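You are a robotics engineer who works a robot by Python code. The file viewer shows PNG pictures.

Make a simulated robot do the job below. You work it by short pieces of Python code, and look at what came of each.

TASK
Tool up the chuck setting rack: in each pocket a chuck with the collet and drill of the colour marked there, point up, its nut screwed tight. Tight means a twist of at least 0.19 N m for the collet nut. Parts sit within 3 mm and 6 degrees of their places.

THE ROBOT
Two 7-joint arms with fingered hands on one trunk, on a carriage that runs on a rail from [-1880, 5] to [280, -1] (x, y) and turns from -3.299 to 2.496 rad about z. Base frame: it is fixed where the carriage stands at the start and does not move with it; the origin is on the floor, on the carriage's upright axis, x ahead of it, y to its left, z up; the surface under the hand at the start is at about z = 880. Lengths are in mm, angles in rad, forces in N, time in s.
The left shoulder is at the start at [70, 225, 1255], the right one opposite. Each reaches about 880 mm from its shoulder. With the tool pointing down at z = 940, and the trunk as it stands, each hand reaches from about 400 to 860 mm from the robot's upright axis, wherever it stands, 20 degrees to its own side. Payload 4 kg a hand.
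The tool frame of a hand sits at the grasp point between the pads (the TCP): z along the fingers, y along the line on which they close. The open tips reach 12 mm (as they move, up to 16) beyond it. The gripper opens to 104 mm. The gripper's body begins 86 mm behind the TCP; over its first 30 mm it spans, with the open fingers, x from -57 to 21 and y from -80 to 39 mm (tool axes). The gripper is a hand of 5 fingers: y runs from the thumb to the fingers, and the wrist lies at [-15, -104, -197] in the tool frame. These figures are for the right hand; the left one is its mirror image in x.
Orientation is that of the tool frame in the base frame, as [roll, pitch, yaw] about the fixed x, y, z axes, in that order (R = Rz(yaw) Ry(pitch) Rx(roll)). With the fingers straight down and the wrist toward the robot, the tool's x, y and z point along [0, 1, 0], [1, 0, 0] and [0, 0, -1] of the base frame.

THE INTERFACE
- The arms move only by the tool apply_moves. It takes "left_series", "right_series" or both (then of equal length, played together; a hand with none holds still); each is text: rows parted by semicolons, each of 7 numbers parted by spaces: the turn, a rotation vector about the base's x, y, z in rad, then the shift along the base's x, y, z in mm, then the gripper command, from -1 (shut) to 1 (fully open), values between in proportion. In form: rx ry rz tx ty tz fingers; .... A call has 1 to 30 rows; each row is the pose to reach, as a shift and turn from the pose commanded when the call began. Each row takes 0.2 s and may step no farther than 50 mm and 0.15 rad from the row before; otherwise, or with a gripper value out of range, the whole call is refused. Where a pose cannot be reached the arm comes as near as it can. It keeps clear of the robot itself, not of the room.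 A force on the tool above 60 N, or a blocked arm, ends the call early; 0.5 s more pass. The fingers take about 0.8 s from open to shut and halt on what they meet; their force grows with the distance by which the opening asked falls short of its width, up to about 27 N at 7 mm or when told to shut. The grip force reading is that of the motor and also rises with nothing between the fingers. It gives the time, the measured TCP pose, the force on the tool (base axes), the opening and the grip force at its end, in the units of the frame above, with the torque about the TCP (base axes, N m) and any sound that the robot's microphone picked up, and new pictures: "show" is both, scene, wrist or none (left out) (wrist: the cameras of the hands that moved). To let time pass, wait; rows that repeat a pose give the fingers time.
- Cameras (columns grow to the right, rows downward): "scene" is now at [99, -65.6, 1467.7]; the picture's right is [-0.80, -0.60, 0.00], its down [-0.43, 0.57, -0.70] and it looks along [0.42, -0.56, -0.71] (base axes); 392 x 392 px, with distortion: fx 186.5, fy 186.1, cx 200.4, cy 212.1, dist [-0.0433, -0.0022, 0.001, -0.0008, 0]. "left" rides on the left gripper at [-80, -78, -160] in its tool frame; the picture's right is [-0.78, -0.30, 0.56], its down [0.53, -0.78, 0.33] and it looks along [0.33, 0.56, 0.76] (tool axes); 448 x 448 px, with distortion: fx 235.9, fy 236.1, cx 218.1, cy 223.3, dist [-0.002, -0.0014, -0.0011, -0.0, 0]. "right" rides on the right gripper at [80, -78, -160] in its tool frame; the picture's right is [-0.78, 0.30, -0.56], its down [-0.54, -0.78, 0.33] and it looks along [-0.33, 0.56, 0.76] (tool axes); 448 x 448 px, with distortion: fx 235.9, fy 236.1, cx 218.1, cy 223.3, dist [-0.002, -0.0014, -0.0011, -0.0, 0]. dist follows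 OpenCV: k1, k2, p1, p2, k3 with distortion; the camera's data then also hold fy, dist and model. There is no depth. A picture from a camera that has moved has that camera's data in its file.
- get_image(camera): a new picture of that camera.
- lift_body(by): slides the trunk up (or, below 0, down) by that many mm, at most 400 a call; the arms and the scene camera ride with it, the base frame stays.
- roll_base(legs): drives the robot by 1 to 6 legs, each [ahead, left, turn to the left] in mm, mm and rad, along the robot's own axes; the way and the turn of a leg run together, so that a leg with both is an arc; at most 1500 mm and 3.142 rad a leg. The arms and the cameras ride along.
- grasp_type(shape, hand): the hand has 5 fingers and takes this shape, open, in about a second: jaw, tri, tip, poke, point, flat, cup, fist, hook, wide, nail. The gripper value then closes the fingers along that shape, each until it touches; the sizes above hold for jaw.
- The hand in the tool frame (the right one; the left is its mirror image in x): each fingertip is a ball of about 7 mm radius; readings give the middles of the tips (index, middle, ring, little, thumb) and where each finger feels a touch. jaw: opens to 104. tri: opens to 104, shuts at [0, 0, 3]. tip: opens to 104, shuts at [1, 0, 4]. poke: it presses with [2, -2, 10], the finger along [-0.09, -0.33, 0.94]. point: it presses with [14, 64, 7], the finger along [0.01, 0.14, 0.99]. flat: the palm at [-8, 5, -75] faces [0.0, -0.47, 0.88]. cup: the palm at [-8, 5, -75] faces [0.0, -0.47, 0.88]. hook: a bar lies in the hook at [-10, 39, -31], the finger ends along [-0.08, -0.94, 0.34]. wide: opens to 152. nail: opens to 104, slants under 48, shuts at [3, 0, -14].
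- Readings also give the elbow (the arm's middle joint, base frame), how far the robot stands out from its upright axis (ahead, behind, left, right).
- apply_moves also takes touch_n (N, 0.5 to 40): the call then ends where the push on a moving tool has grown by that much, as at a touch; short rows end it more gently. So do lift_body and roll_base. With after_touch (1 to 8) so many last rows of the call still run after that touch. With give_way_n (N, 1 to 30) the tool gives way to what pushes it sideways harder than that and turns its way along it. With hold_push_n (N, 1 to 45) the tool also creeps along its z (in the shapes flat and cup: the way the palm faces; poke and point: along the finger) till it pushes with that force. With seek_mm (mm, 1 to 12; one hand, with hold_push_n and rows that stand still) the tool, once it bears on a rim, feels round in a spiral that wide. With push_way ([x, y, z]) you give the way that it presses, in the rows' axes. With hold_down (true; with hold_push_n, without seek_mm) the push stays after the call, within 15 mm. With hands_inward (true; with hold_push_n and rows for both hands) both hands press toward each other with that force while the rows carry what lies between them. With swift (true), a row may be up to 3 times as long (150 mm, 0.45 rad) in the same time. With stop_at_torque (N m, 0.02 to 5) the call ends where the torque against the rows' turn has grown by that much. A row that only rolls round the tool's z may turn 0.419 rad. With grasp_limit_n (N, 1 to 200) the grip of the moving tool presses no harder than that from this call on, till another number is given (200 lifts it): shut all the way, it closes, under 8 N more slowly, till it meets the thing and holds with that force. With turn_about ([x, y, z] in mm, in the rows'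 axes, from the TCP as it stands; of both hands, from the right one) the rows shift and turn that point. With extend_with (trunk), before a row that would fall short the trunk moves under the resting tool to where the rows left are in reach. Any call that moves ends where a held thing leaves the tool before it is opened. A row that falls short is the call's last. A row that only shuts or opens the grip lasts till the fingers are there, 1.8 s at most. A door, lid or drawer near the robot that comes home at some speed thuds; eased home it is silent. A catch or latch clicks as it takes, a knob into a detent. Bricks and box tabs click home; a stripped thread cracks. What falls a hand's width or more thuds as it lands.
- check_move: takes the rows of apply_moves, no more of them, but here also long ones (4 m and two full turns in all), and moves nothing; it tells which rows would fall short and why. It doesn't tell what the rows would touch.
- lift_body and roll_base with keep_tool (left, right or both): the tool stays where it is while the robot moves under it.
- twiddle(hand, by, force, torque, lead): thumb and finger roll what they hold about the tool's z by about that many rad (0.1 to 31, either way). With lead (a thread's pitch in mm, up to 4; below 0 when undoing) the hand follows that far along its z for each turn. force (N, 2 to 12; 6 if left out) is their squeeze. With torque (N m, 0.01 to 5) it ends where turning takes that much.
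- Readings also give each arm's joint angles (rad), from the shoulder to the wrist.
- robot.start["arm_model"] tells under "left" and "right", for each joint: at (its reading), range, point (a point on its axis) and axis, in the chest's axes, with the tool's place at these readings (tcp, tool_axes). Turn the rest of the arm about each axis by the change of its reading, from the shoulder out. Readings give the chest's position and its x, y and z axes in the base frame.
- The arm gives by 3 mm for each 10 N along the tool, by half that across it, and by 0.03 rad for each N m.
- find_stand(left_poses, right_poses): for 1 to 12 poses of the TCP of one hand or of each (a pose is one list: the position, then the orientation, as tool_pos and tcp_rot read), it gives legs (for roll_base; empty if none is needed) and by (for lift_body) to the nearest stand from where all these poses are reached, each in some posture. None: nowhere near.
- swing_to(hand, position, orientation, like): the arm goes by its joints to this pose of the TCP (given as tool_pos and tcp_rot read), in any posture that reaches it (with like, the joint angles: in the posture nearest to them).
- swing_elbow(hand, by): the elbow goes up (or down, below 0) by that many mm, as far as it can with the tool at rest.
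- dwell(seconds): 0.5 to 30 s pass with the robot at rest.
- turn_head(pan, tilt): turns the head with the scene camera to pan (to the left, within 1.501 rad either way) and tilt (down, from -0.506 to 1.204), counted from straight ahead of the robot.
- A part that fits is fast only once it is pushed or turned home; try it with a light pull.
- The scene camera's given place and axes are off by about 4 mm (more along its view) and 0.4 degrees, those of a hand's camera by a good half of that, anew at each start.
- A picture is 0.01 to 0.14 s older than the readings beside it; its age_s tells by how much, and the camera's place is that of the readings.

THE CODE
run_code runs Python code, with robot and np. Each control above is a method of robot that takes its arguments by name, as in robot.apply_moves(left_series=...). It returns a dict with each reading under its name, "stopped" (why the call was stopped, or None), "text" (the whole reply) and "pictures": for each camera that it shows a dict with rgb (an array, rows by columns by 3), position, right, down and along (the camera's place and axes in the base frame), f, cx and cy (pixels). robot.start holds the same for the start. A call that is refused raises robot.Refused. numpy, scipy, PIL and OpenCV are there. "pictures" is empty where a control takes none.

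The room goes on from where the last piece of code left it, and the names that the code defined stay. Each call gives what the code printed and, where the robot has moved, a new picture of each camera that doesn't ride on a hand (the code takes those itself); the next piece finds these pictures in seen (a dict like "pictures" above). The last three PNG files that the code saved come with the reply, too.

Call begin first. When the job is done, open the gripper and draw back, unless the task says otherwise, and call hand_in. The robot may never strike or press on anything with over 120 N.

Request:
begin()

```text
The code runs in /workdir/runs/start0.
t: 0.0
left_tool_pos: [573.2, -13.6, 1207.5]
left_tcp_rot: [3.14, 0.001, 1.572]
left_ft_force: [0.0, 0.1, -0.5]
left_torque: [0.01, -0.01, 0.0]
left_grip_width: 103.7
left_grasp_force: 0.1
left_shape: jaw
left_fingertips: [[-6.1, 58.2, 2.8], [10.7, 58.7, 4.4], [28.7, 60.2, -0.4], [42.9, 57.2, -19.5], [0.3, -58.9, 2.5]]
left_joint angles: [1.475, 0.168, -0.988, 1.634, 0.81, -1.932, 1.096]
left_elbow: [408.2, 264.9, 1233.3]
right_tool_pos: [355.0, -499.4, 1187.2]
right_tcp_rot: [3.141, 0.001, 1.57]
right_ft_force: [0.5, 0.7, 0.6]
right_torque: [-0.01, 0.01, 0.0]
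right_grip_width: 103.3
right_grasp_force: 0.0
right_shape: jaw
right_fingertips: [[6.1, 58.2, 2.6], [-11.1, 59.8, 4.2], [-27.9, 58.7, -0.4], [-43.2, 57.3, -18.9], [0.1, -59.2, 2.0]]
right_joint angles: [-0.173, 1.141, 1.042, 2.093, 1.401, -1.862, 0.148]
right_elbow: [56.9, -541.8, 1131.9]
trunk travel left (down, up): [-750.0, 190.0]
robot x, y, heading: [-2.2, -1.9, -0.002]
stands out: [649.0, 2100.0, 335.0, 606.0]
chest position: [1.0, -0.1, 1254.7]
chest axes: [[1.0, 0.0, 0.0], [0.0, 1.0, 0.0], [0.0, 0.0, 1.0]]
head pan, tilt: [-0.93, 0.792]
at 0 s; pictures: scene
```

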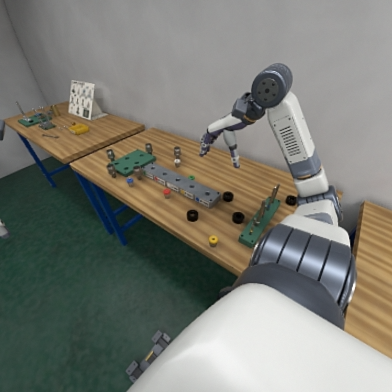

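```python
from PIL import Image
import json
print({k:(v if k not in('pictures',) else list(v.keys())) for k,v in robot.start.items() if k!='text'})
def sv(p,name,scale=2,crop=None):
    im=Image.fromarray(np.asarray(p['rgb']).astype(np.uint8))
    if crop: im=im.crop(crop)
    im=im.resize((int(im.width*scale),int(im.height*scale)),Image.LANCZOS); im.save(name)
for c in ['scene','left','right']:
    r=robot.get_image(camera=c)
    p=r['pictures'][c]
    print(c,{k:v for k,v in p.items() if k!='rgb'})
    sv(p,c+'.png',2.5 if c=='scene' else 2)
```

```text
{'stopped': None, 't': 0.0, 'left_tool_pos': [573.2, -13.6, 1207.5], 'left_tcp_rot': [3.14, 0.001, 1.572], 'left_ft_force': [0.0, 0.1, -0.5], 'left_torque': [0.01, -0.01, 0.0], 'left_grip_width': 103.7, 'left_grasp_force': 0.1, 'left_shape': 'jaw', 'left_fingertips': [[-6.1, 58.2, 2.8], [10.7, 58.7, 4.4], [28.7, 60.2, -0.4], [42.9, 57.2, -19.5], [0.3, -58.9, 2.5]], 'left_joint angles': [1.475, 0.168, -0.988, 1.634, 0.81, -1.932, 1.096], 'left_elbow': [408.2, 264.9, 1233.3], 'right_tool_pos': [355.0, -499.4, 1187.2], 'right_tcp_rot': [3.141, 0.001, 1.57], 'right_ft_force': [0.5, 0.7, 0.6], 'right_torque': [-0.01, 0.01, 0.0], 'right_grip_width': 103.3, 'right_grasp_force': 0.0, 'right_shape': 'jaw', 'right_fingertips': [[6.1, 58.2, 2.6], [-11.1, 59.8, 4.2], [-27.9, 58.7, -0.4], [-43.2, 57.3, -18.9], [0.1, -59.2, 2.0]], 'right_joint angles': [-0.173, 1.141, 1.042, 2.093, 1.401, -1.862, 0.148], 'right_elbow': [56.9, -541.8, 1131.9], 'trunk travel left (down, up)': [-750.0, 190.0], 'robot x, y, heading': [-2.2, -1.9, -0.002], 'stands out': [649.0, 2100.0, 335.0, 606.0], 'chest position': [1.0, -0.1, 1254.7], 'chest axes': [[1.0, 0.0, 0.0], [0.0, 1.0, 0.0], [0.0, 0.0, 1.0]], 'head pan, tilt': [-0.93, 0.792], 'pictures': ['scene',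 'right', 'left'], 'arm_model': {'left': {'at': [1.4748, 0.16668, -0.98803, 1.63398, 0.80966, -1.93225, 1.09659], 'range': [[-1.15192, 2.96706], [-0.40143, 2.56563], [-2.56563, 2.56563], [0.03491, 2.51327], [-2.86234, 2.86234], [-2.00713, 2.00713], [-3.00197, 3.00197]], 'point': [[70.0, 155.0, 0.0], [70.0, 225.0, 0.0], [170.1, 241.9, -9.6], [407.5, 265.0, -21.4], [440.5, 182.0, 32.6], [468.4, 0.9, 150.0], [501.5, 0.9, 106.1]], 'axis': [[0.0, -1.0, 0.0], [0.0958, 0.0, 0.9954], [-0.9816, -0.166, 0.0945], [0.0109, -0.5428, -0.8398], [-0.1284, 0.8322, -0.5395], [-0.7105, -0.4567, -0.5353], [-0.6017, -0.0001, 0.7987]], 'slides': [False, False, False, False, False, False, False], 'tcp': [572.9, -14.0, -47.3], 'tool_axes': [[-0.0001, 1.0, 0.0], [1.0, 0.0001, -0.0001], [-0.0001, 0.0, -1.0]]}, 'right': {'at': [-0.17261, 1.14214, 1.04144, 2.09248, 1.40132, -1.86192, 0.14905], 'range': [[-1.15192, 2.96706], [-0.40143, 2.56563], [-2.56563, 2.56563], [0.03491, 2.51327], [-2.86234, 2.86234], [-2.00713, 2.00713], [-3.00197, 3.00197]], 'point': [[70.0, -155.0, 0.0], [70.0, -225.0, 0.0], [62.7, -317.8, -41.8], [58.3, -541.4, -125.5], [123.2, -546.2, -43.9], [250.2, -515.3, 130.1], [283.3, -515.2, 86.1]], 'axis': [[0.0, -1.0, 0.0], [-0.9851, 0.0, 0.1718], [-0.0714, -0.9095, -0.4094], [-0.7714, -0.2099, 0.6007], [0.5838, 0.1422, 0.7994], [0.1194, -0.9889, 0.0887], [0.6017, 0.001, -0.7987]], 'slides': [False, False, False, False, False, False, False], 'tcp': [354.6, -500.1, -67.2], 'tool_axes': [[-0.0007, 1.0, 0.0007], [1.0, 0.0007, -0.0001], [-0.0001, 0.0007, -1.0]]}}}
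scene {'position': array([  99. ,  -65.6, 1467.7]), 'right': array([-0.8016, -0.5978,  0.    ]), 'down': array([-0.4254,  0.5704, -0.7026]), 'along': array([ 0.42  , -0.5632, -0.7116]), 'f': 186.5, 'cx': 200.4, 'cy': 212.1, 'fy': 186.1, 'dist': array([-0.0433, -0.0022,  0.001 , -0.0008,  0.    ]), 'model': 'radial', 'age_s': 0.073}
left {'position': array([ 494.9,  -95. , 1366.2]), 'right': array([-0.2955, -0.776 , -0.5572]), 'down': array([-0.7766,  0.5347, -0.3329]), 'along': array([ 0.5563,  0.3344, -0.7607]), 'f': 235.9, 'cx': 218.1, 'cy': 223.3, 'fy': 236.1, 'dist': array([-0.002 , -0.0014, -0.0011, -0.    ,  0.    ]), 'model': 'radial', 'age_s': 0.088}
right {'position': array([ 274.7, -418.5, 1347.1]), 'right': array([ 0.2967, -0.7769,  0.5553]), 'down': array([-0.7768, -0.5346, -0.3329]), 'along': array([ 0.5555, -0.3326, -0.7622]), 'f': 235.9, 'cx': 218.1, 'cy': 223.3, 'fy': 236.1, 'dist': array([-0.002 , -0.0014, -0.0011, -0.    ,  0.    ]), 'model': 'radial', 'age_s': 0.067}
at 0 s; pictures: scene.png, left.png, right.png
```

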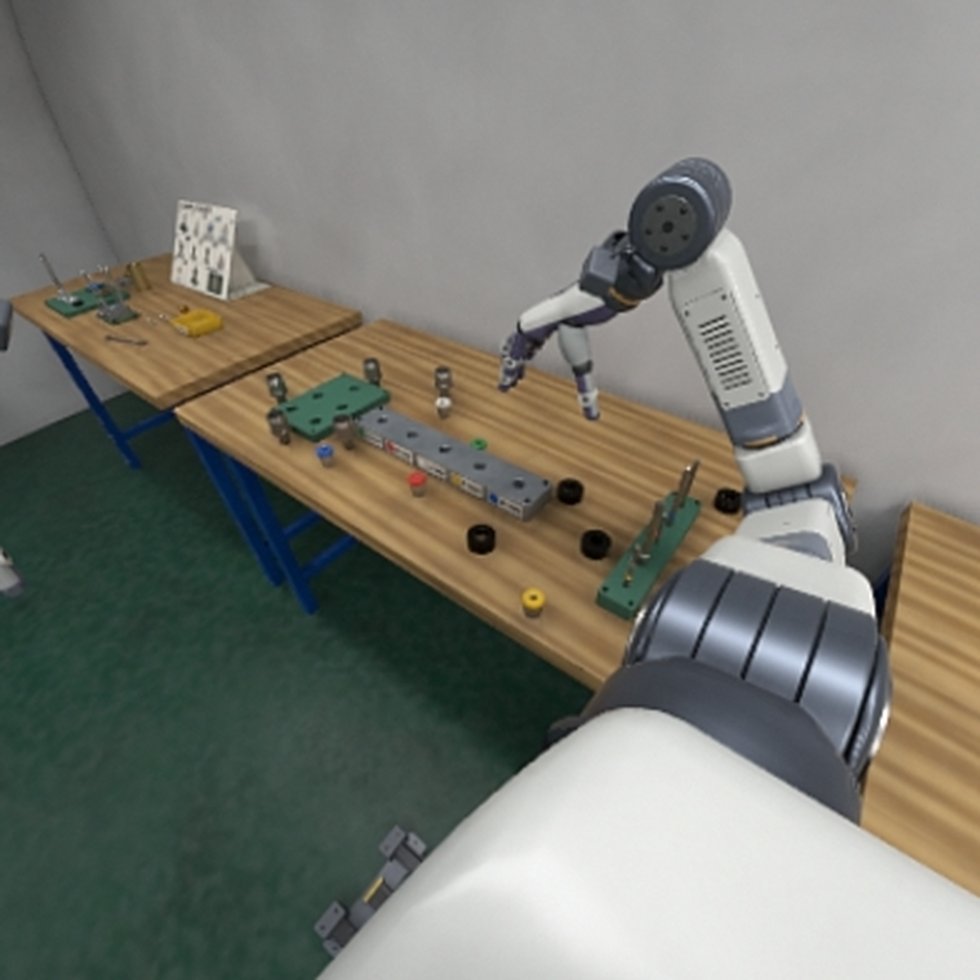

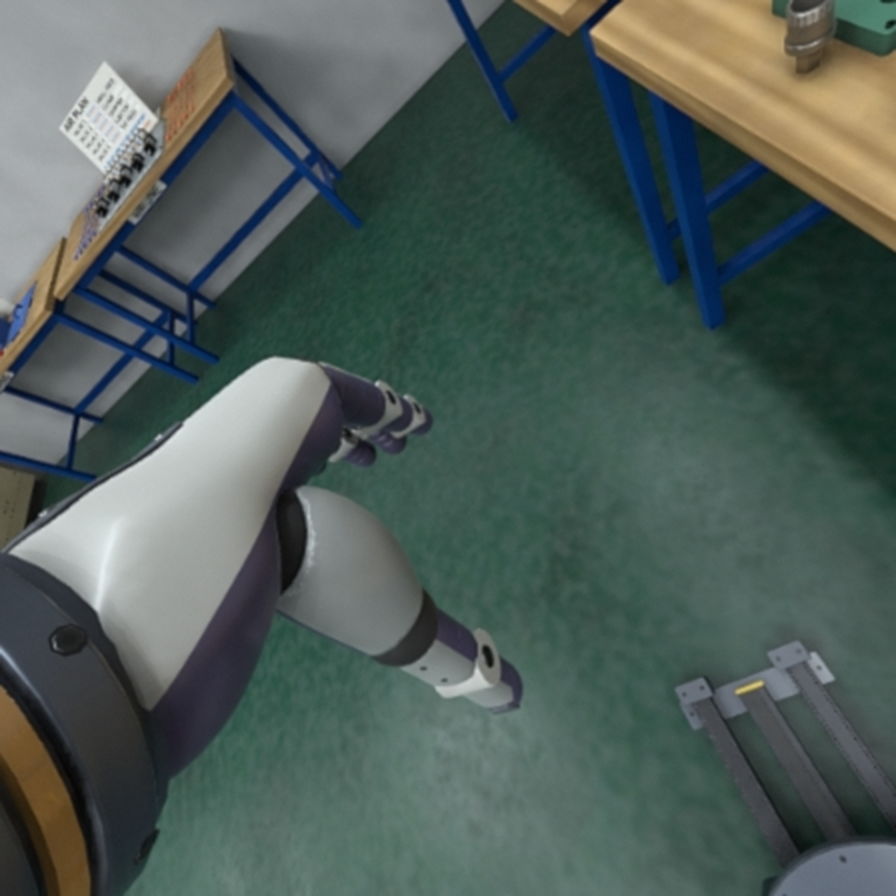

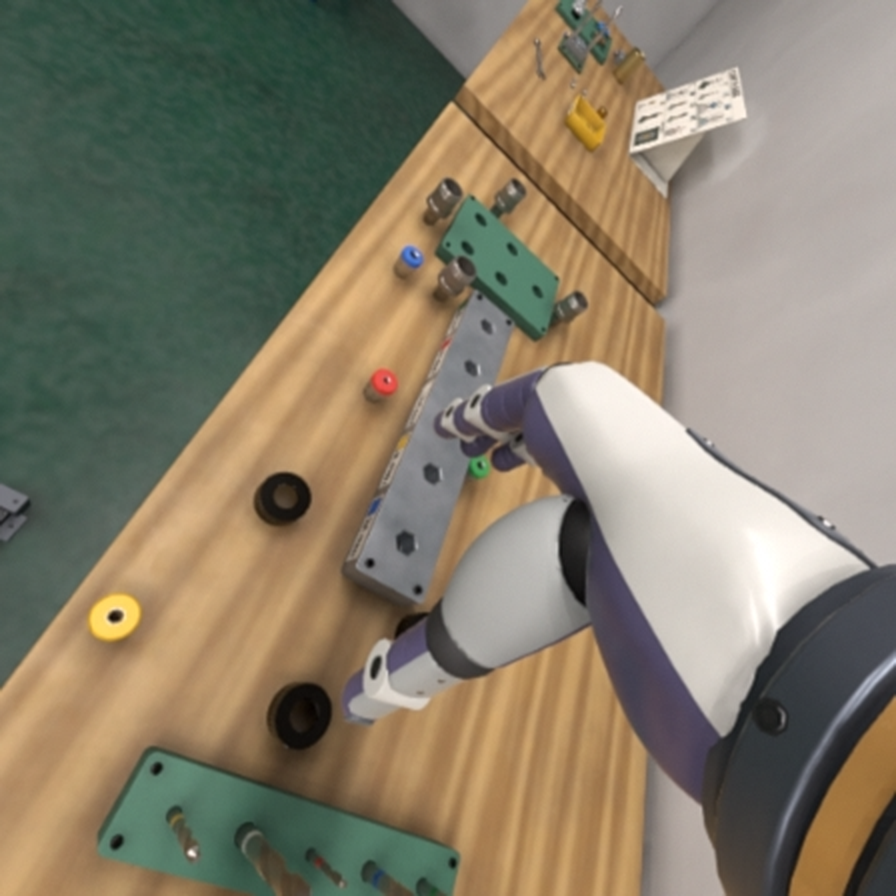

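```python
import cv2, time
from scipy.spatial.transform import Rotation as Rot
np.set_printoptions(precision=1,suppress=True,linewidth=150)
def KD(p):
    return np.array([[p['f'],0,p['cx']],[0,p.get('fy',p['f']),p['cy']],[0,0,1.]]),np.array(p.get('dist',np.zeros(5)),float)
def Rc(p): return np.array([p['right'],p['down'],p['along']]).T
def ray(p,u,v):
    K,D=KD(p)
    x=cv2.undistortPoints(np.array([[[u,v]]],float),K,D)[0,0]
    d=Rc(p)@np.array([x[0],x[1],1.]); return d/np.linalg.norm(d)
def onz(p,u,v,z=880):
    d=ray(p,u,v); o=np.array(p['position']); return o+d*(z-o[2])/d[2]
def proj(p,X):
    K,D=KD(p); X=np.atleast_2d(X).astype(float)
    Xc=(X-np.array(p['position']))@Rc(p)
    uv,_=cv2.projectPoints(Xc,np.zeros(3),np.zeros(3),K,D)
    return uv[:,0,:].squeeze()
def tri(obs):
    A=np.zeros((3,3));b=np.zeros(3)
    for p,u,v in obs:
        d=ray(p,u,v);M=np.eye(3)-np.outer(d,d);A+=M;b+=M@np.array(p['position'])
    X=np.linalg.solve(A,b)
    return X,[np.round(proj(p,X)-[u,v],1).tolist() for p,u,v in obs]
P0={c:robot.get_image(camera=c)['pictures'][c] for c in ['scene','left','right']}
s=P0['scene']
for n,(u,v) in dict(corner=(178,412),corner2=(380,320),corner3=(857,482),edge=(600,685),rackL=(362,440),rackR=(527,522),yel=(533,613),nut=(481,545),nut4=(728,505),stand1=(600,603),stand2=(700,510),chuck1=(283,442)).items():
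    print(n,onz(s,u/2.5,v/2.5))
sv(s,'a.png',6,(90,130,310,270))
```

```text
corner [1323.5 -385.9  880. ]
corner2 [ 1343.4 -1071.9   880. ]
corner3 [  -53.9 -1077.6   880. ]
edge [ 164.9 -376.1  880. ]
rackL [ 859.4 -572.4  880. ]
rackR [ 420.8 -575.6  880. ]
yel [ 302.1 -418.7  880. ]
nut [ 452.1 -481.6  880. ]
nut4 [ 141.3 -842.3  880. ]
stand1 [ 229.5 -495.5  880. ]
stand2 [ 179.7 -796.   880. ]
chuck1 [ 996.4 -463.3  880. ]
at 0 s; pictures: a.png
```

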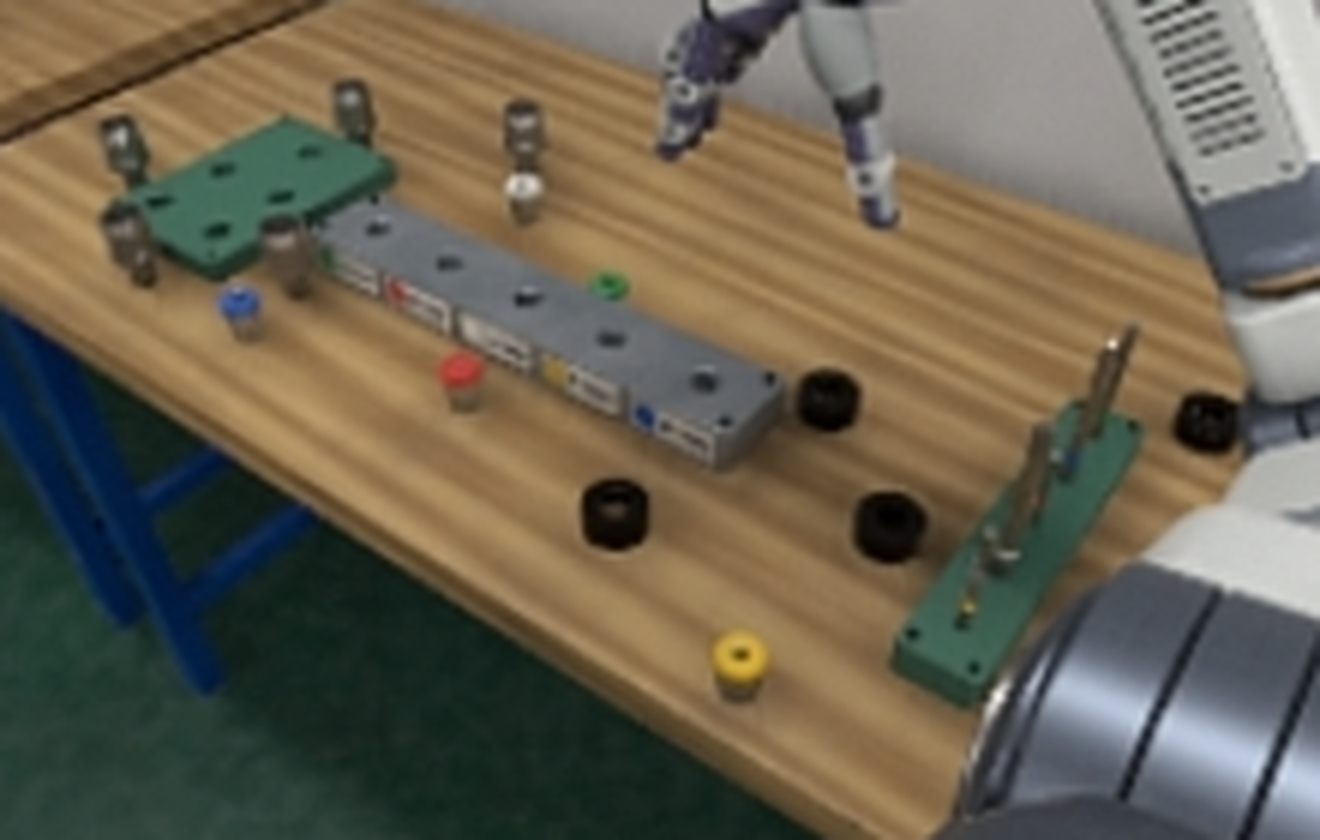

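```python
def st(r,keys=None):
    out=[]
    for k,v in r.items():
        if k in('text','pictures'): continue
        if keys is None or any(x in k for x in keys): out.append(f"{k}: {v}")
    print('; '.join(out))
r=robot.roll_base(legs=[[270,0,0],[0,0,-1.0]])
print(r['text'])
r=robot.turn_head(pan=0,tilt=0.85)
sv(r['pictures']['scene'],'a.png',2.5)
for c in ['left','right']:
    sv(robot.get_image(camera=c)['pictures'][c],c+'.png',2)
```

```text
t: 4.3
left_tool_pos: [567.6, -490.3, 1207.6]
left_tcp_rot: [-3.141, -0.003, 0.572]
left_ft_force: [0.2, 0.7, -0.5]
left_torque: [0.0, -0.04, -0.02]
left_grip_width: 103.7
left_grasp_force: 0.0
left_shape: jaw
left_fingertips: [[-6.1, 58.2, 2.8], [10.7, 58.7, 4.4], [28.7, 60.2, -0.4], [42.9, 57.2, -19.5], [0.3, -58.9, 2.5]]
left_joint angles: [1.475, 0.166, -0.988, 1.634, 0.81, -1.934, 1.096]
left_elbow: [713.0, -200.2, 1233.3]
right_tool_pos: [39.8, -569.7, 1187.0]
right_tcp_rot: [3.139, -0.002, 0.571]
right_ft_force: [-0.4, 0.4, -0.3]
right_torque: [0.0, -0.01, -0.02]
right_grip_width: 103.3
right_grasp_force: 0.1
right_shape: jaw
right_fingertips: [[6.1, 58.2, 2.6], [-11.1, 59.8, 4.2], [-27.9, 58.7, -0.4], [-43.2, 57.3, -18.9], [0.1, -59.2, 2.0]]
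right_joint angles: [-0.173, 1.141, 1.042, 2.093, 1.401, -1.862, 0.148]
right_elbow: [-155.3, -340.2, 1130.0]
trunk travel left (down, up): [-750.0, 190.0]
robot x, y, heading: [273.3, -1.1, -0.993]
stands out: [649.0, 1390.0, 334.0, 2060.0]
chest position: [268.2, -0.1, 1253.8]
chest axes: [[0.5396, -0.8419, 0.0003], [0.8419, 0.5396, 0.0006], [-0.0006, 0.0, 1.0]]
head pan, tilt: [-0.93, 0.792]
at 6 s; pictures: scene, a.png, left.png, right.png
```

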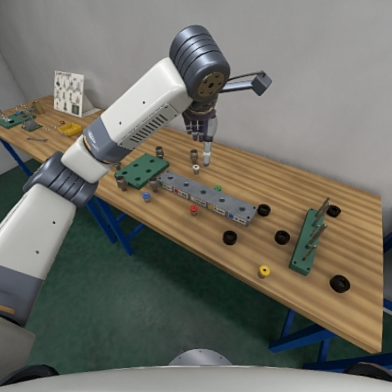

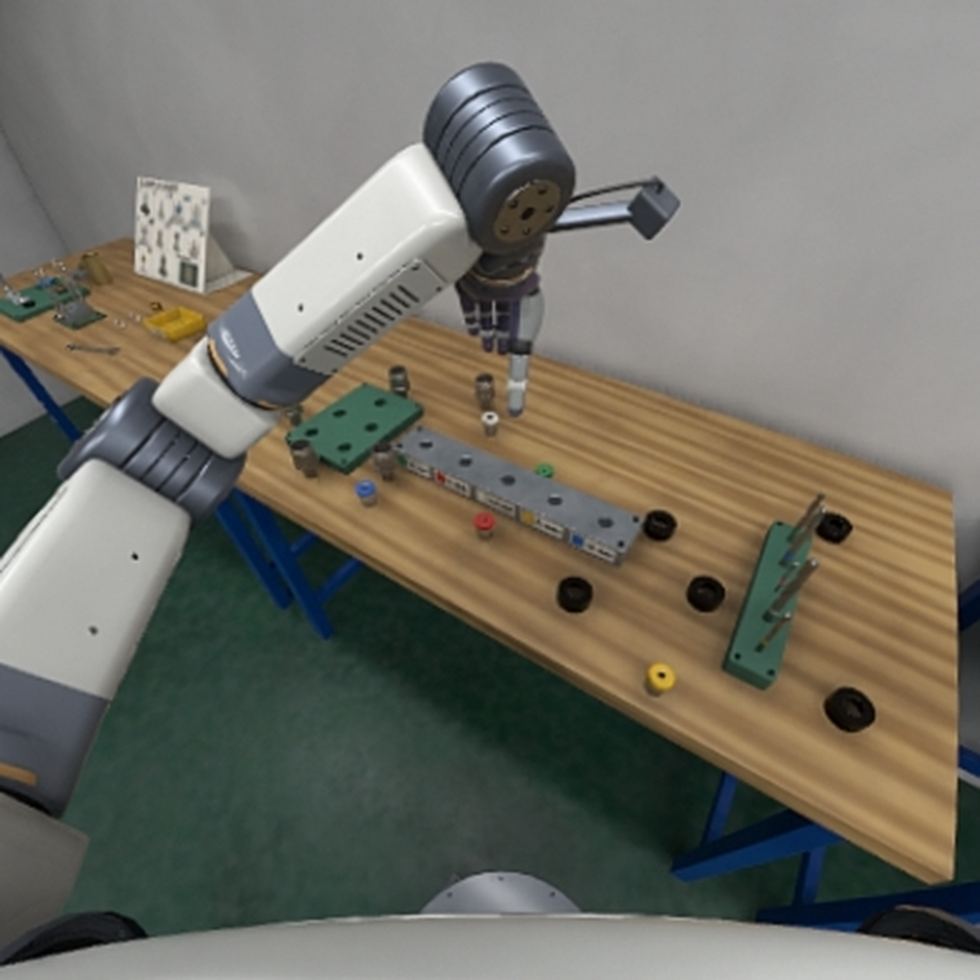

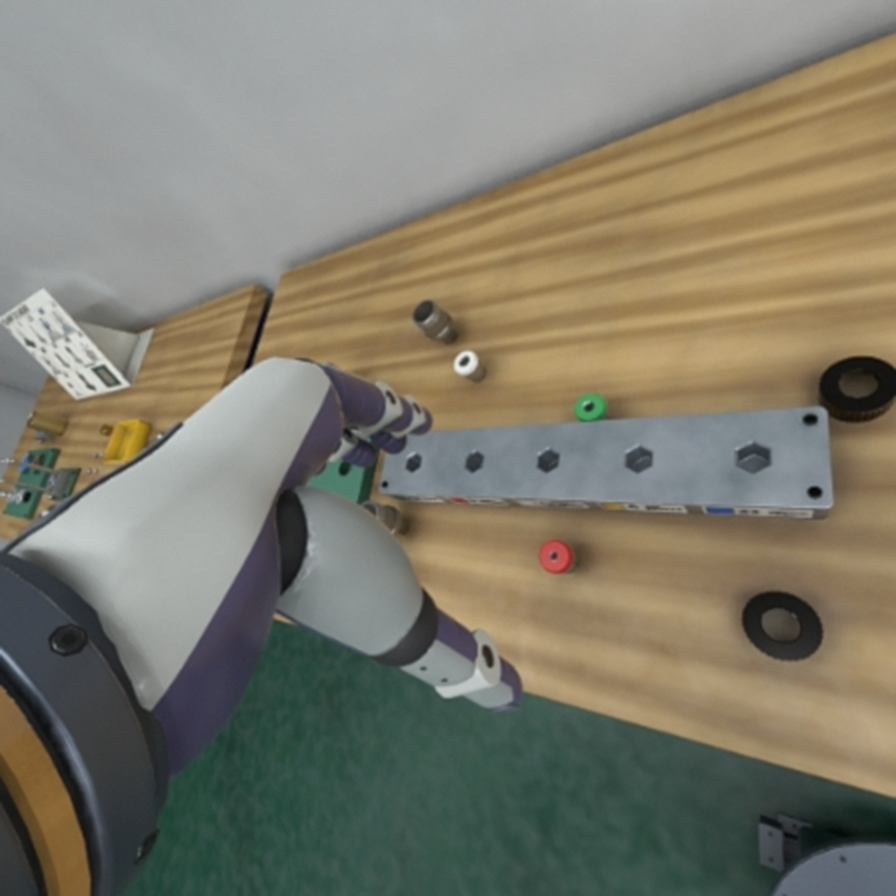

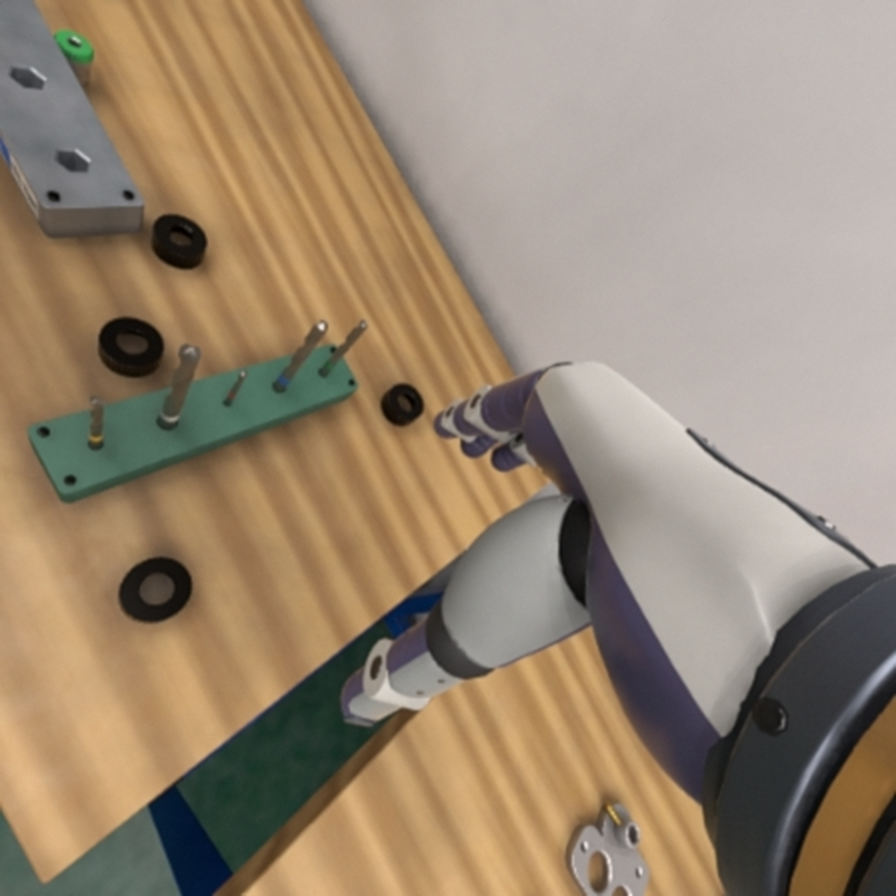

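```python
P1={c:robot.get_image(camera=c)['pictures'][c] for c in ['scene','left','right']}
S={}
def upd(r):
    for k,v in r.items():
        if k not in('text','pictures'): S[k]=v
    return r
upd(r)
def pos(h): return np.array(S[h+'_tool_pos'],float)
def rot(h): return Rot.from_euler('xyz',S[h+'_tcp_rot'])
G={'left':1.0,'right':1.0}
def Rd(a):
    # fingers down; a = heading of tool y (thumb->fingers) in the base frame
    return Rot.from_euler('xyz',[np.pi,0,a+np.pi/2])
def fmt(rows): return '; '.join(' '.join(f'{x:.5f}' for x in row) for row in rows)
def brief(h,r=None):
    print(f"[{h}] t={S['t']} pos={S[h+'_tool_pos']} rot={S[h+'_tcp_rot']} F={S[h+'_ft_force']} T={S[h+'_torque']} w={S[h+'_grip_width']} gf={S[h+'_grasp_force']} stop={S.get('stopped')}", {k:v for k,v in (r or {}).items() if 'sound' in k or 'touch' in k or 'heard' in k})
def mkrows(dp,rv,g,step=40,astep=0.13,n=None):
    dp=np.array(dp,float);rv=np.array(rv,float)
    n=n or max(1,int(np.ceil(max(np.linalg.norm(dp)/step,np.linalg.norm(rv)/astep))))
    return [list(rv*(i+1)/n)+list(dp*(i+1)/n)+[g] for i in range(n)]
def mv(h,rows,**kw):
    kw.setdefault('show','none')
    r=upd(robot.apply_moves(**{h+'_series':fmt(rows)},**kw)); G[h]=rows[-1][6]
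    return r
def rel(h,dp=(0,0,0),rv=(0,0,0),g=None,step=40,astep=0.13,n=None,hold=0,q=False,**kw):
    g=G[h] if g is None else g
    rows=mkrows(dp,rv,g,step,astep,n); rows+= [rows[-1]]*hold
    r=mv(h,rows,**kw)
    if not q: brief(h,r)
    return r
def go(h,p=None,R=None,g=None,step=40,q=False,**kw):
    dp=np.zeros(3) if p is None else np.array(p,float)-pos(h)
    rv=np.zeros(3) if R is None else (R*rot(h).inv()).as_rotvec()
    return rel(h,dp,rv,g,step,q=q,**kw)
def chk(h,p,R=None):
    dp=np.array(p,float)-pos(h)
    rv=np.zeros(3) if R is None else (R*rot(h).inv()).as_rotvec()
    r=robot.check_move(**{h+'_series':fmt(mkrows(dp,rv,G[h]))}); return r['text']
def pic(c): return robot.get_image(camera=c)['pictures'][c]
print(tri([(P0['right'],405/2,543/2),(P1['left'],753/2,457/2),(P1['right'],73/2,160/2)]))
print(tri([(P0['right'],432/2,473/2),(P1['left'],638/2,459/2),(P1['right'],28/2,76/2)]))
print(tri([(P0['right'],488/2,326/2),(P1['left'],414/2,462/2)]))
print('green collet',tri([(P0['right'],480/2,465/2),(P1['left'],590/2,406/2),(P1['right'],74/2,42/2)]))
print('red collet',tri([(P0['right'],386/2,381/2),(P1['left'],555/2,556/2)]))
print('nut',tri([(P0['right'],285/2,496/2),(P1['left'],783/2,625/2)]))
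print('yel drill tip',tri([(P0['right'],193/2,854/2),(P1['right'],96/2,400/2)]))
print('white drill tip',tri([(P1['scene'],813/2.5,563/2.5),(P1['right'],190/2,352/2)]))
print('green drill tip',tri([(P1['scene'],821/2.5,497/2.5),(P1['right'],363/2,324/2)]))
print('stand hole',tri([(P0['right'],156/2,768/2),(P1['right'],44/2,432/2)]))
print('chuck top',tri([(P1['scene'],484/2.5,379/2.5),(P1['left'],424/2,310/2),(P0['scene'],443/2.5,371/2.5)]))
```

```text
(array([ 469.2, -617.5,  911. ]), [[1.7, -1.4], [1.4, 2.2], [1.7, 1.4]])
(array([ 560.9, -617.7,  911.9]), [[1.3, -0.9], [0.7, 1.6], [1.4, 1.3]])
(array([ 844.8, -624. ,  900.1]), [[0.3, 0.3], [-0.2, 0.5]])
green collet (array([ 610.6, -676.1,  912.8]), [[1.0, -0.9], [0.7, 1.7], [1.6, 1.0]])
red collet (array([ 641.1, -522. ,  897.2]), [[0.4, 0.5], [-0.3, 0.7]])
nut (array([ 455.3, -487.9,  880.8]), [[1.0, 0.9], [-0.5, 1.7]])
yel drill tip (array([ 204.3, -520.8, 1001.5]), [[0.5, 0.0], [-0.4, 0.2]])
white drill tip (array([ 205.8, -577.3, 1037.5]), [[0.1, 0.2], [0.2, -0.5]])
green drill tip (array([ 205.8, -742.8, 1009.6]), [[0.0, -0.0], [-0.0, 0.0]])
stand hole (array([ 225. , -495.5,  917.1]), [[0.4, 0.0], [-0.3, 0.1]])
chuck top (array([ 842. , -829.7,  944.3]), [[-0.0, -0.0], [-0.2, 0.1], [0.1, 0.0]])
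at 6 s; pictures: none, as the robot has not moved
```

```python
LOG=[]
def snap(c,name=None,scale=2,crop=None):
    p=pic(c); 
    if c!='scene': p['tp']=pos(c); p['tR']=rot(c)
    p['cam']=c
    LOG.append(p); 
    if name: sv(p,name,scale,crop)
    print('pic',len(LOG)-1,c,p['position'])
    return p
print(chk('left',[640,-470,1020],Rd(-1.0)))
go('left',[640,-470,1020],Rd(-1.0))
snap('left','a.png')
print(chk('left',[800,-470,1020],Rd(-0.8)))
print(chk('left',[1000,-470,950],Rd(-0.6)))
print(chk('left',[1100,-560,950],Rd(-0.6)))
```

```text
every row is in reach
left fingertips at the last pose, as now bent (base frame): [[666.0, -522.0, 1017.0], [681.0, -514.0, 1016.0], [695.0, -505.0, 1020.0], [706.0, -495.0, 1039.0], [607.0, -420.0, 1018.0]]
[left] t=7.6 pos=[639.2, -469.7, 1019.6] rot=[3.142, 0.0, 0.569] F=[0.2, 0.2, 0.6] T=[0.03, 0.01, -0.03] w=103.7 gf=0.0 stop=None {}
pic 0 left [ 528.5 -448.8 1179.9]
every row is in reach
left fingertips at the last pose, as now bent (base frame): [[836.0, -516.0, 1018.0], [849.0, -505.0, 1017.0], [862.0, -494.0, 1021.0], [871.0, -481.0, 1040.0], [759.0, -428.0, 1019.0]]
every row is in reach
left fingertips at the last pose, as now bent (base frame): [[1045.0, -508.0, 948.0], [1055.0, -494.0, 947.0], [1066.0, -481.0, 951.0], [1071.0, -467.0, 970.0], [951.0, -437.0, 949.0]]
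left hand would fall short: row 9, 10, 11, 12 (row 9: the arm is stretched; short by 16.0 mm and 0.017 rad; no clear posture reaches the last pose from here; with extend_with the robot looks for a place from which the rows are in reach)
left fingertips at the last pose, as now bent (base frame): [[1145.0, -598.0, 948.0], [1155.0, -584.0, 947.0], [1166.0, -571.0, 951.0], [1171.0, -557.0, 970.0], [1051.0, -527.0, 949.0]]
at 8 s; pictures: scene, a.png
```

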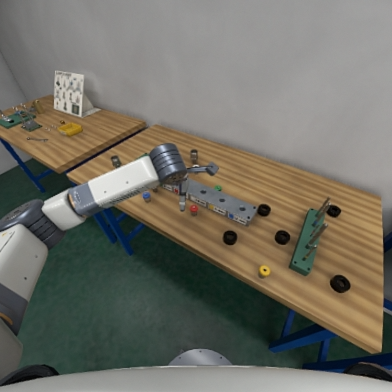

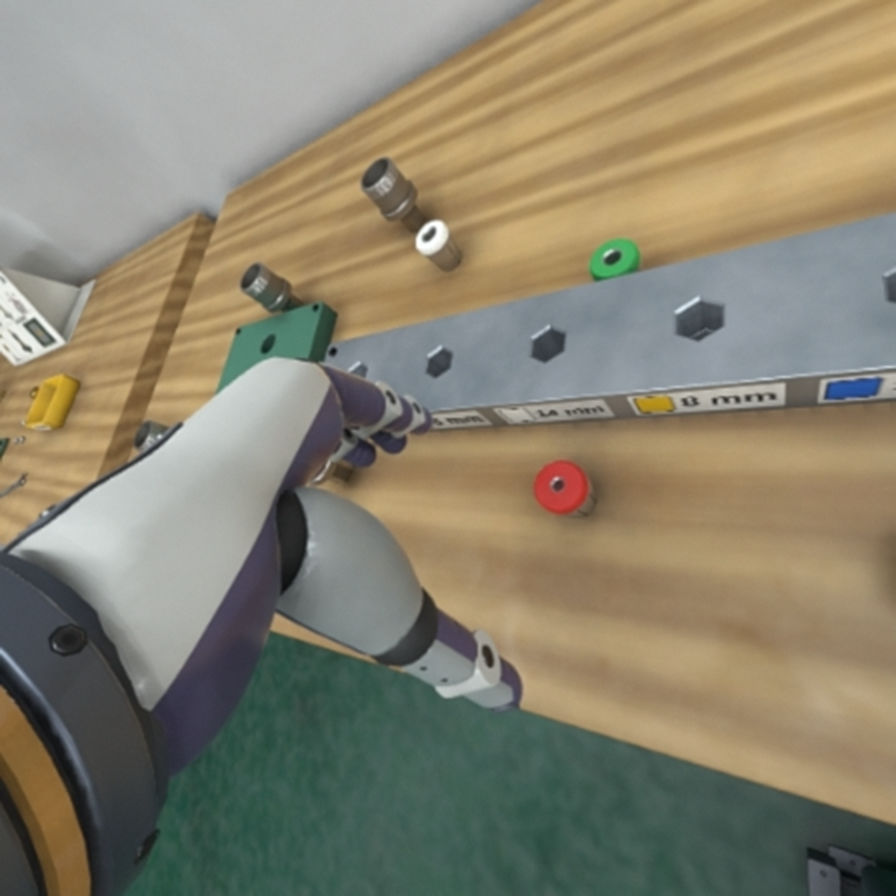

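```python
go('left',[800,-440,1030],Rd(-0.8))
snap('left','a.png')
go('left',[980,-400,1030],Rd(-0.6))
snap('left','b.png')
go('left',[950,-580,1040],Rd(-0.6))
snap('left','c.png')
```

```text
[left] t=9.1 pos=[798.9, -440.7, 1030.0] rot=[-3.136, 0.002, 0.769] F=[-0.2, 0.0, 0.2] T=[0.0, 0.01, -0.03] w=103.7 gf=0.0 stop=None {}
pic 1 left [ 687.5 -440.9 1188.3]
[left] t=10.9 pos=[980.6, -399.5, 1030.4] rot=[3.135, -0.004, 0.98] F=[0.3, -0.2, 0.4] T=[0.0, 0.0, 0.03] w=103.7 gf=0.0 stop=None {}
pic 2 left [ 868.4 -424.1 1188.9]
[left] t=13.5 pos=[955.7, -550.7, 1038.2] rot=[3.14, 0.002, 0.968] F=[-0.4, -0.4, 0.8] T=[-0.02, 0.01, 0.0] w=103.7 gf=0.0 stop=None {}
pic 3 left [ 845.2 -573.5 1199.3]
at 14 s; pictures: scene, a.png, b.png, c.png
```

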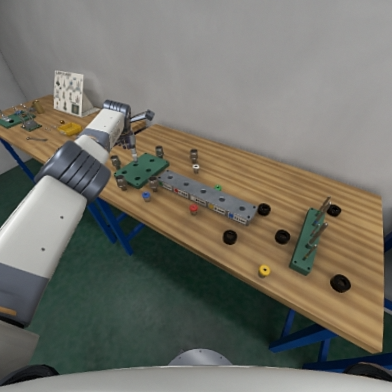

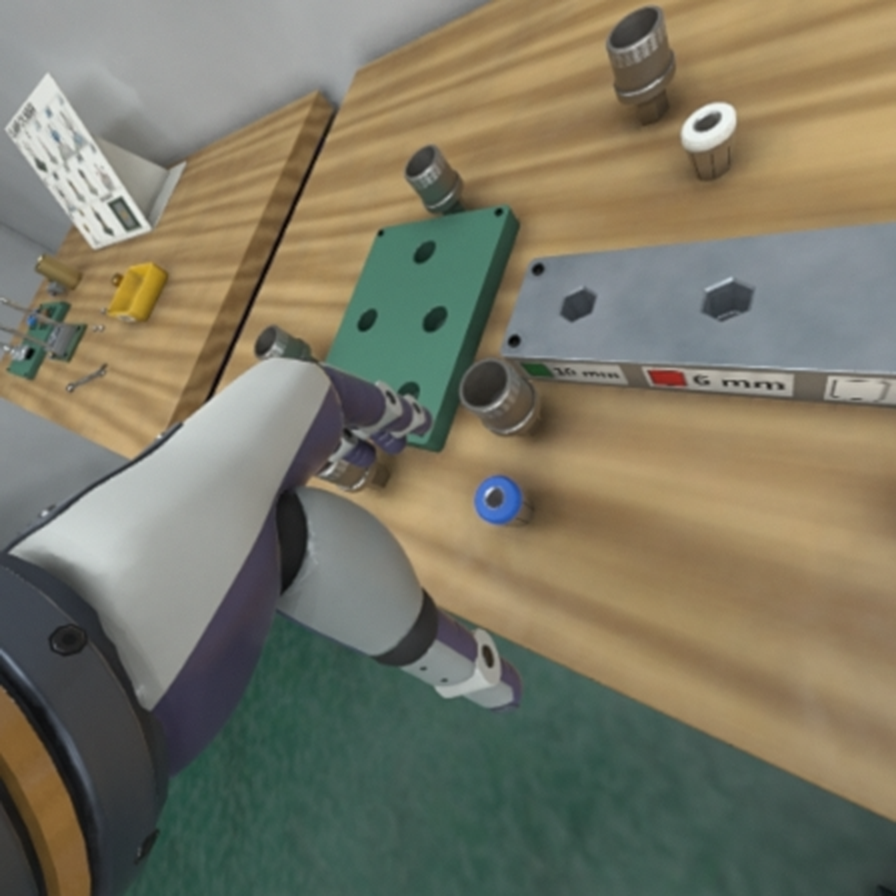

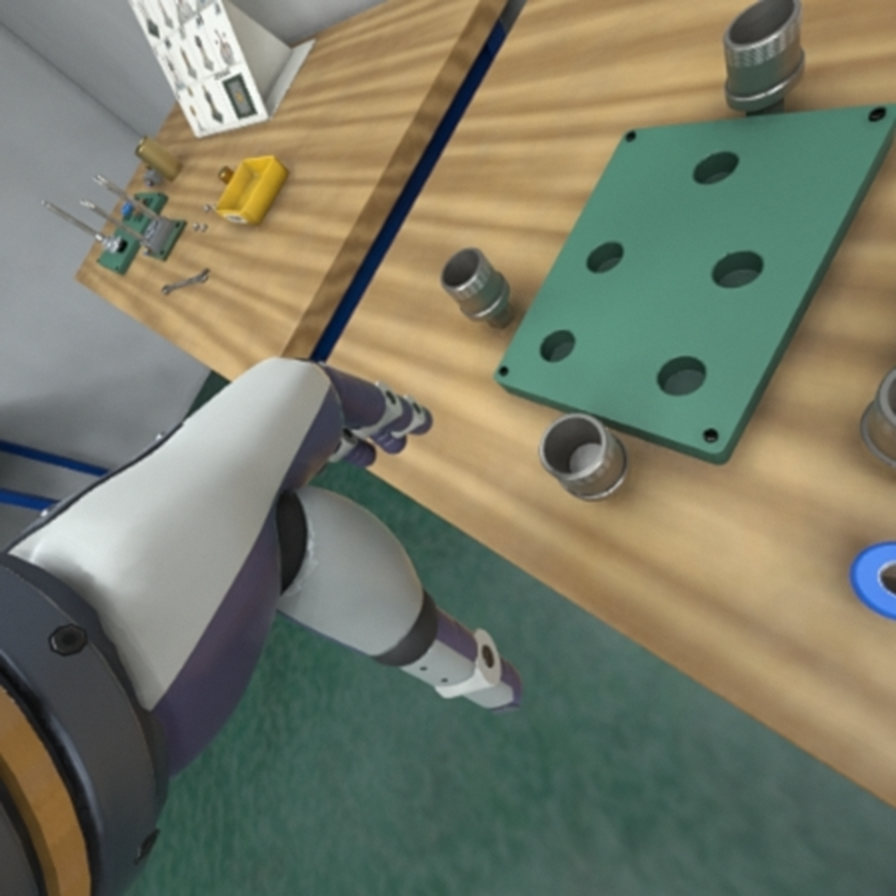

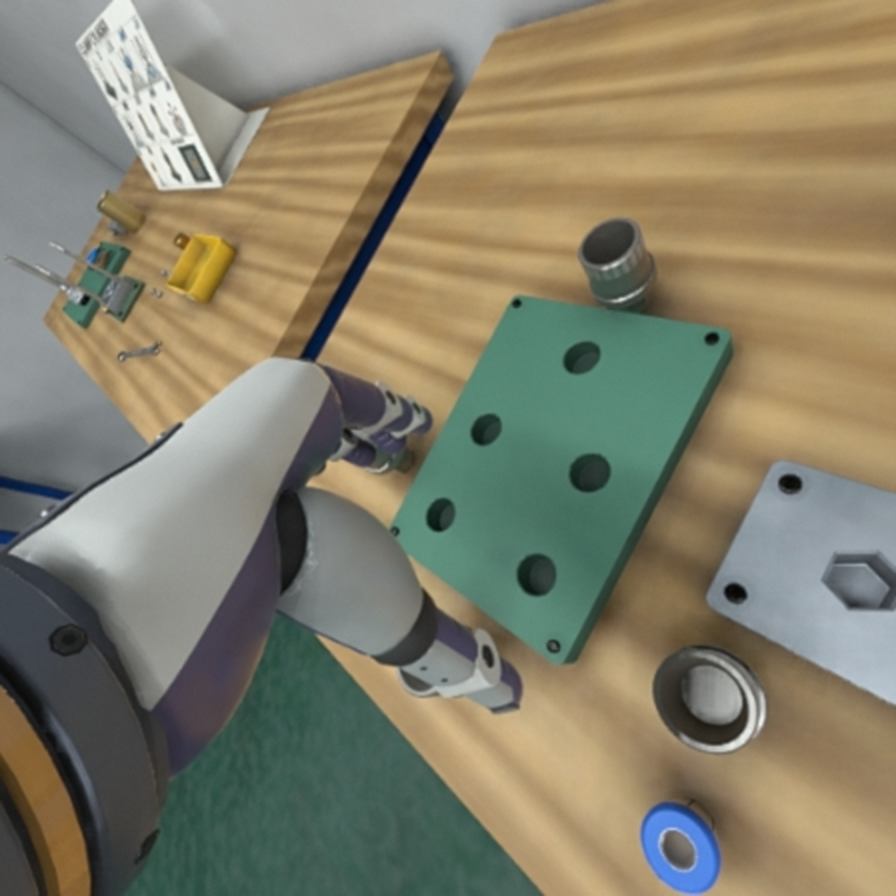

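```python
print(S['left_joint angles'],S['left_elbow'],S['chest position'])
print(chk('left',[950,-580,1040],Rd(-0.6)))
sv(LOG[1],'a.png',8,(285,0,385,100))
sv(LOG[3],'b.png',6,(300,220,448,448))
sv(LOG[2],'c.png',6,(200,100,340,260))
```

```text
[1.527, 0.072, -0.956, 0.07, 0.682, -0.976, 0.471] [686.7, -220.7, 1249.1] [270.7, -1.5, 1252.0]
left hand would fall short: row 1 (row 1: the arm is stretched; short by 29.0 mm and 0.0 rad; no clear posture reaches the last pose from here; it does with the tool turned by [-0.297, -0.436, 0.0] rad about the base axes; with extend_with the robot looks for a place from which the rows are in reach)
left fingertips at the last pose, as now bent (base frame): [[994.0, -617.0, 1037.0], [1005.0, -603.0, 1036.0], [1015.0, -590.0, 1040.0], [1021.0, -576.0, 1059.0], [901.0, -546.0, 1038.0]]
at 14 s; pictures: scene, a.png, b.png, c.png
```

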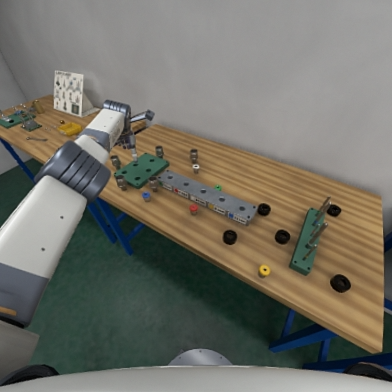

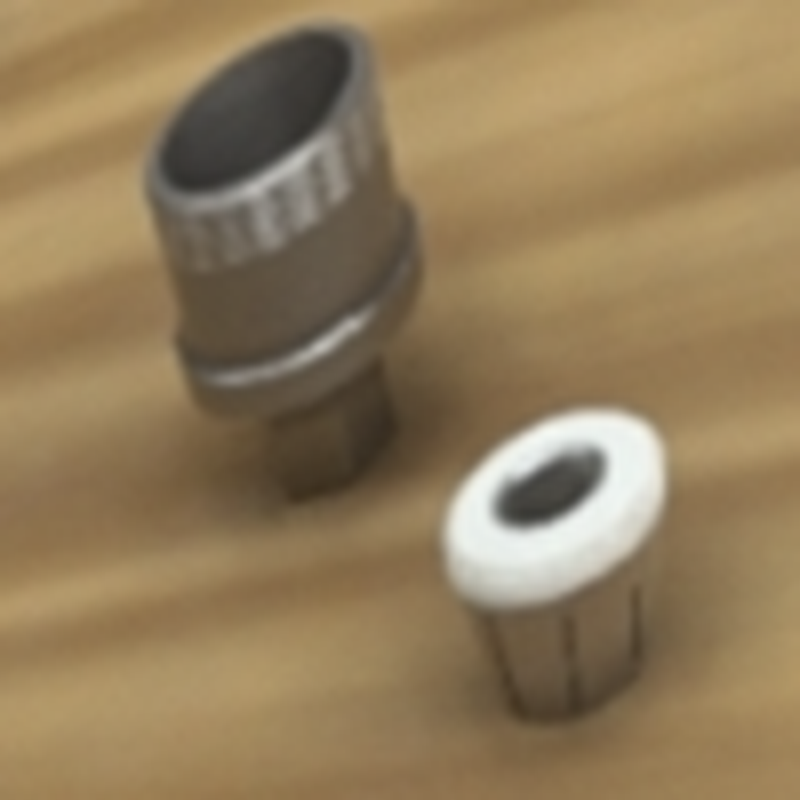

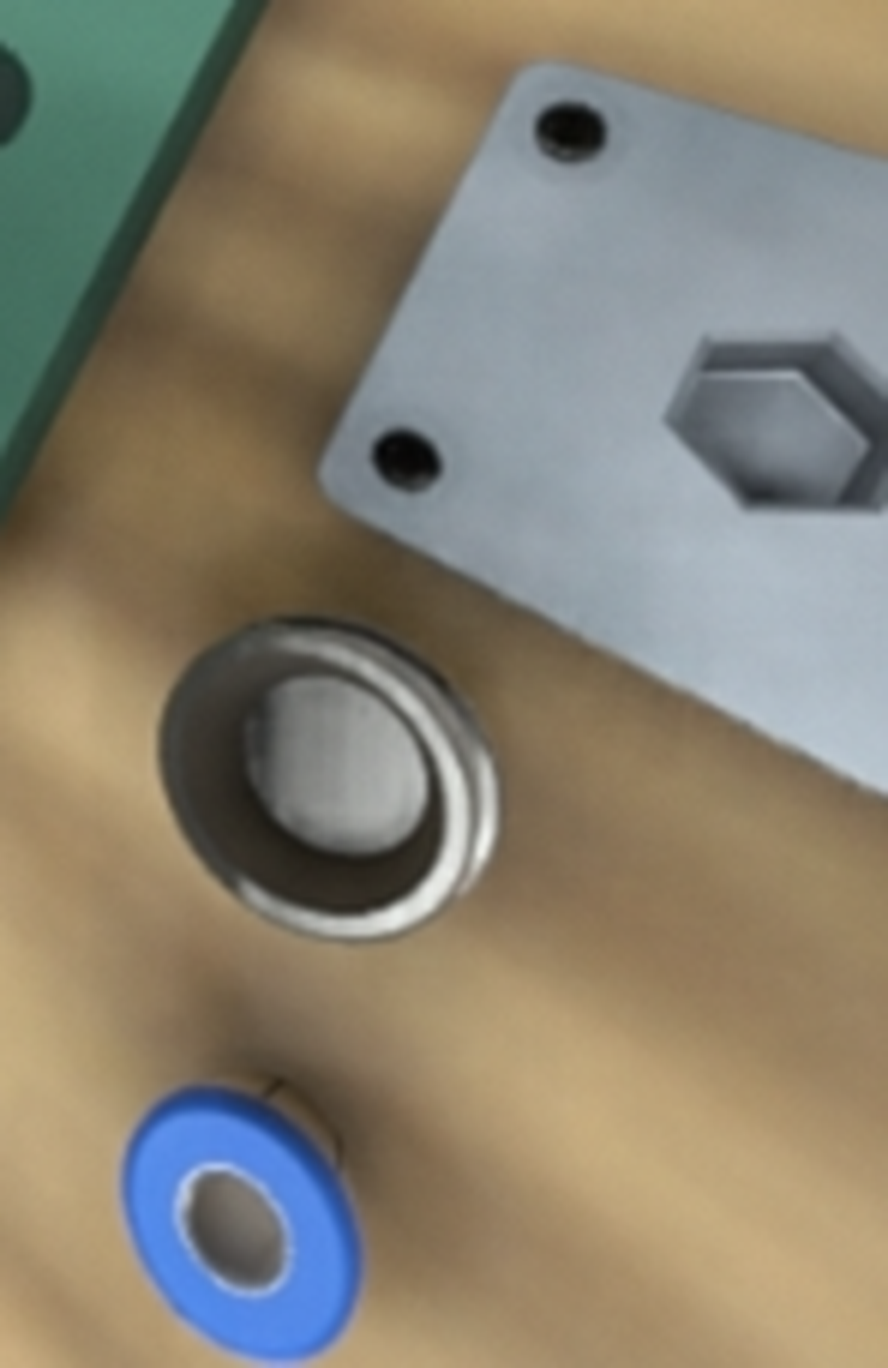

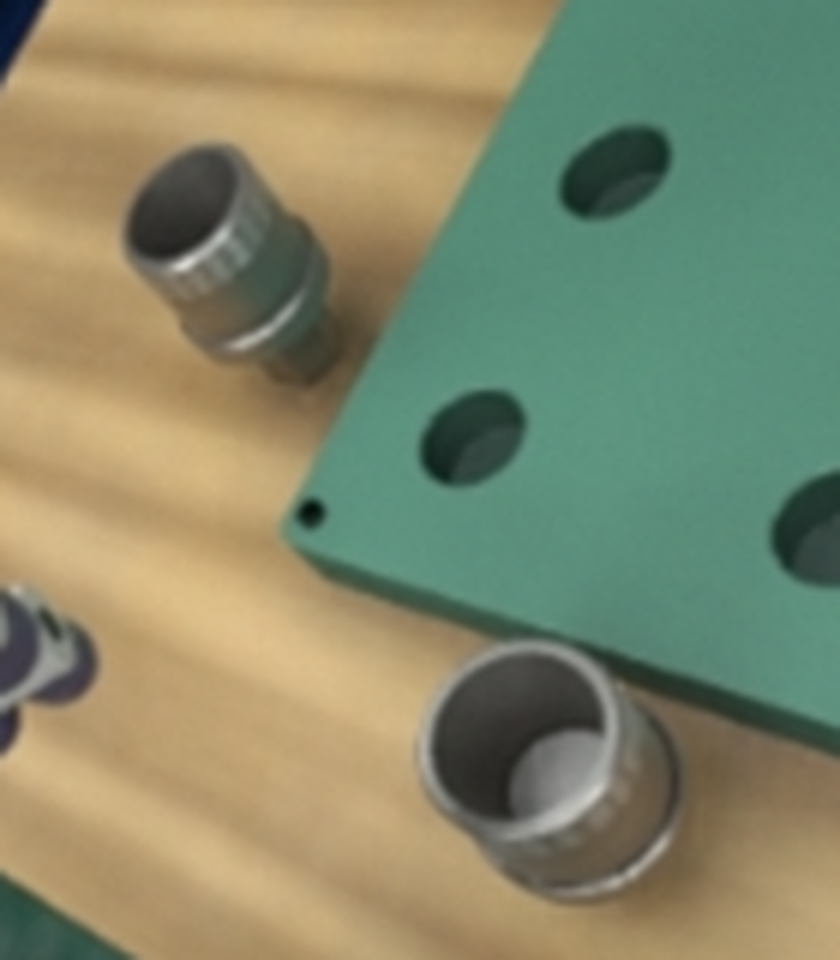

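```python
def T(*obs,sc=2):
    return tri([(LOG[i],(u+.5)/sc-.5,(v+.5)/sc-.5) for i,u,v in obs])
print('chA',T((0,376,173),(1,634,28)))
print('chB',T((1,422,160),(2,762,22),(3,610,243),(0,252,275)))
print('chC',T((1,268,340),(2,461,268)))
print('chD',T((2,574,446),(3,420,678)))
print('chE',T((1,485,381),(3,705,701)))
print('white',T((0,430,236),(1,707,122)))
print('blue',T((1,494,497),(3,678,849)))
print('rack bolts',T((1,538,269),(3,790,483),(0,333,352)),T((1,514,341),(3,735,593)))
print('plate bolts',T((1,499,212),(2,877,115),(3,712,338)),T((1,381,232),(2,631,135),(3,517,302)),T((2,711,435),(3,553,646)),T((2,504,371),(3,395,531)))
print('pocket1',T((1,578,303),(3,862,581)))
print('pocket2',T((1,728,298),(0,439,361)))
```

```text
chA (array([ 841. , -831.8,  944.8]), [[0.1, 0.3], [-0.0, -0.4]])
chB (array([1011.5, -756.1,  948.3]), [[0.8, 0.2], [0.3, -1.1], [-0.1, -0.8], [-0.2, 0.9]])
chC (array([1144. , -567.5,  948. ]), [[0.0, 0.2], [0.0, -0.2]])
chD (array([ 979.5, -466.7,  963.1]), [[1.5, 0.9], [-1.3, -1.0]])
chE (array([ 860.1, -540.9,  952.6]), [[0.1, -0.0], [-0.1, 0.1]])
white (array([ 782. , -760.6,  912.7]), [[-0.0, 0.0], [0.0, 0.0]])
blue (array([ 846.9, -474.1,  919.2]), [[0.3, -0.1], [-0.4, 0.1]])
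rack bolts (array([ 871. , -649.6,  918.6]), [[0.7, -0.4], [-0.5, -0.1], [-0.2, 0.4]]) (array([ 870.8, -588.3,  919.7]), [[0.3, -0.2], [-0.6, 0.2]])
plate bolts (array([ 941.3, -725. ,  903.3]), [[0.4, -0.1], [0.1, -0.4], [-0.6, 0.4]]) (array([1094.1, -726.1,  904. ]), [[0.3, -0.1], [-0.1, -0.2], [-0.2, 0.3]]) (array([ 940.5, -512.5,  904.6]), [[-0.1, -0.0], [0.1, 0.1]]) (array([1093.4, -512.8,  903.4]), [[-0.2, -0.1], [0.2, 0.1]])
pocket1 (array([ 831.3, -618.1,  919. ]), [[-0.1, 0.1], [0.2, -0.0]])
pocket2 (array([ 742.3, -621.8,  914.5]), [[0.1, -0.6], [0.1, 0.5]])
at 14 s; pictures: none, as the robot has not moved
```

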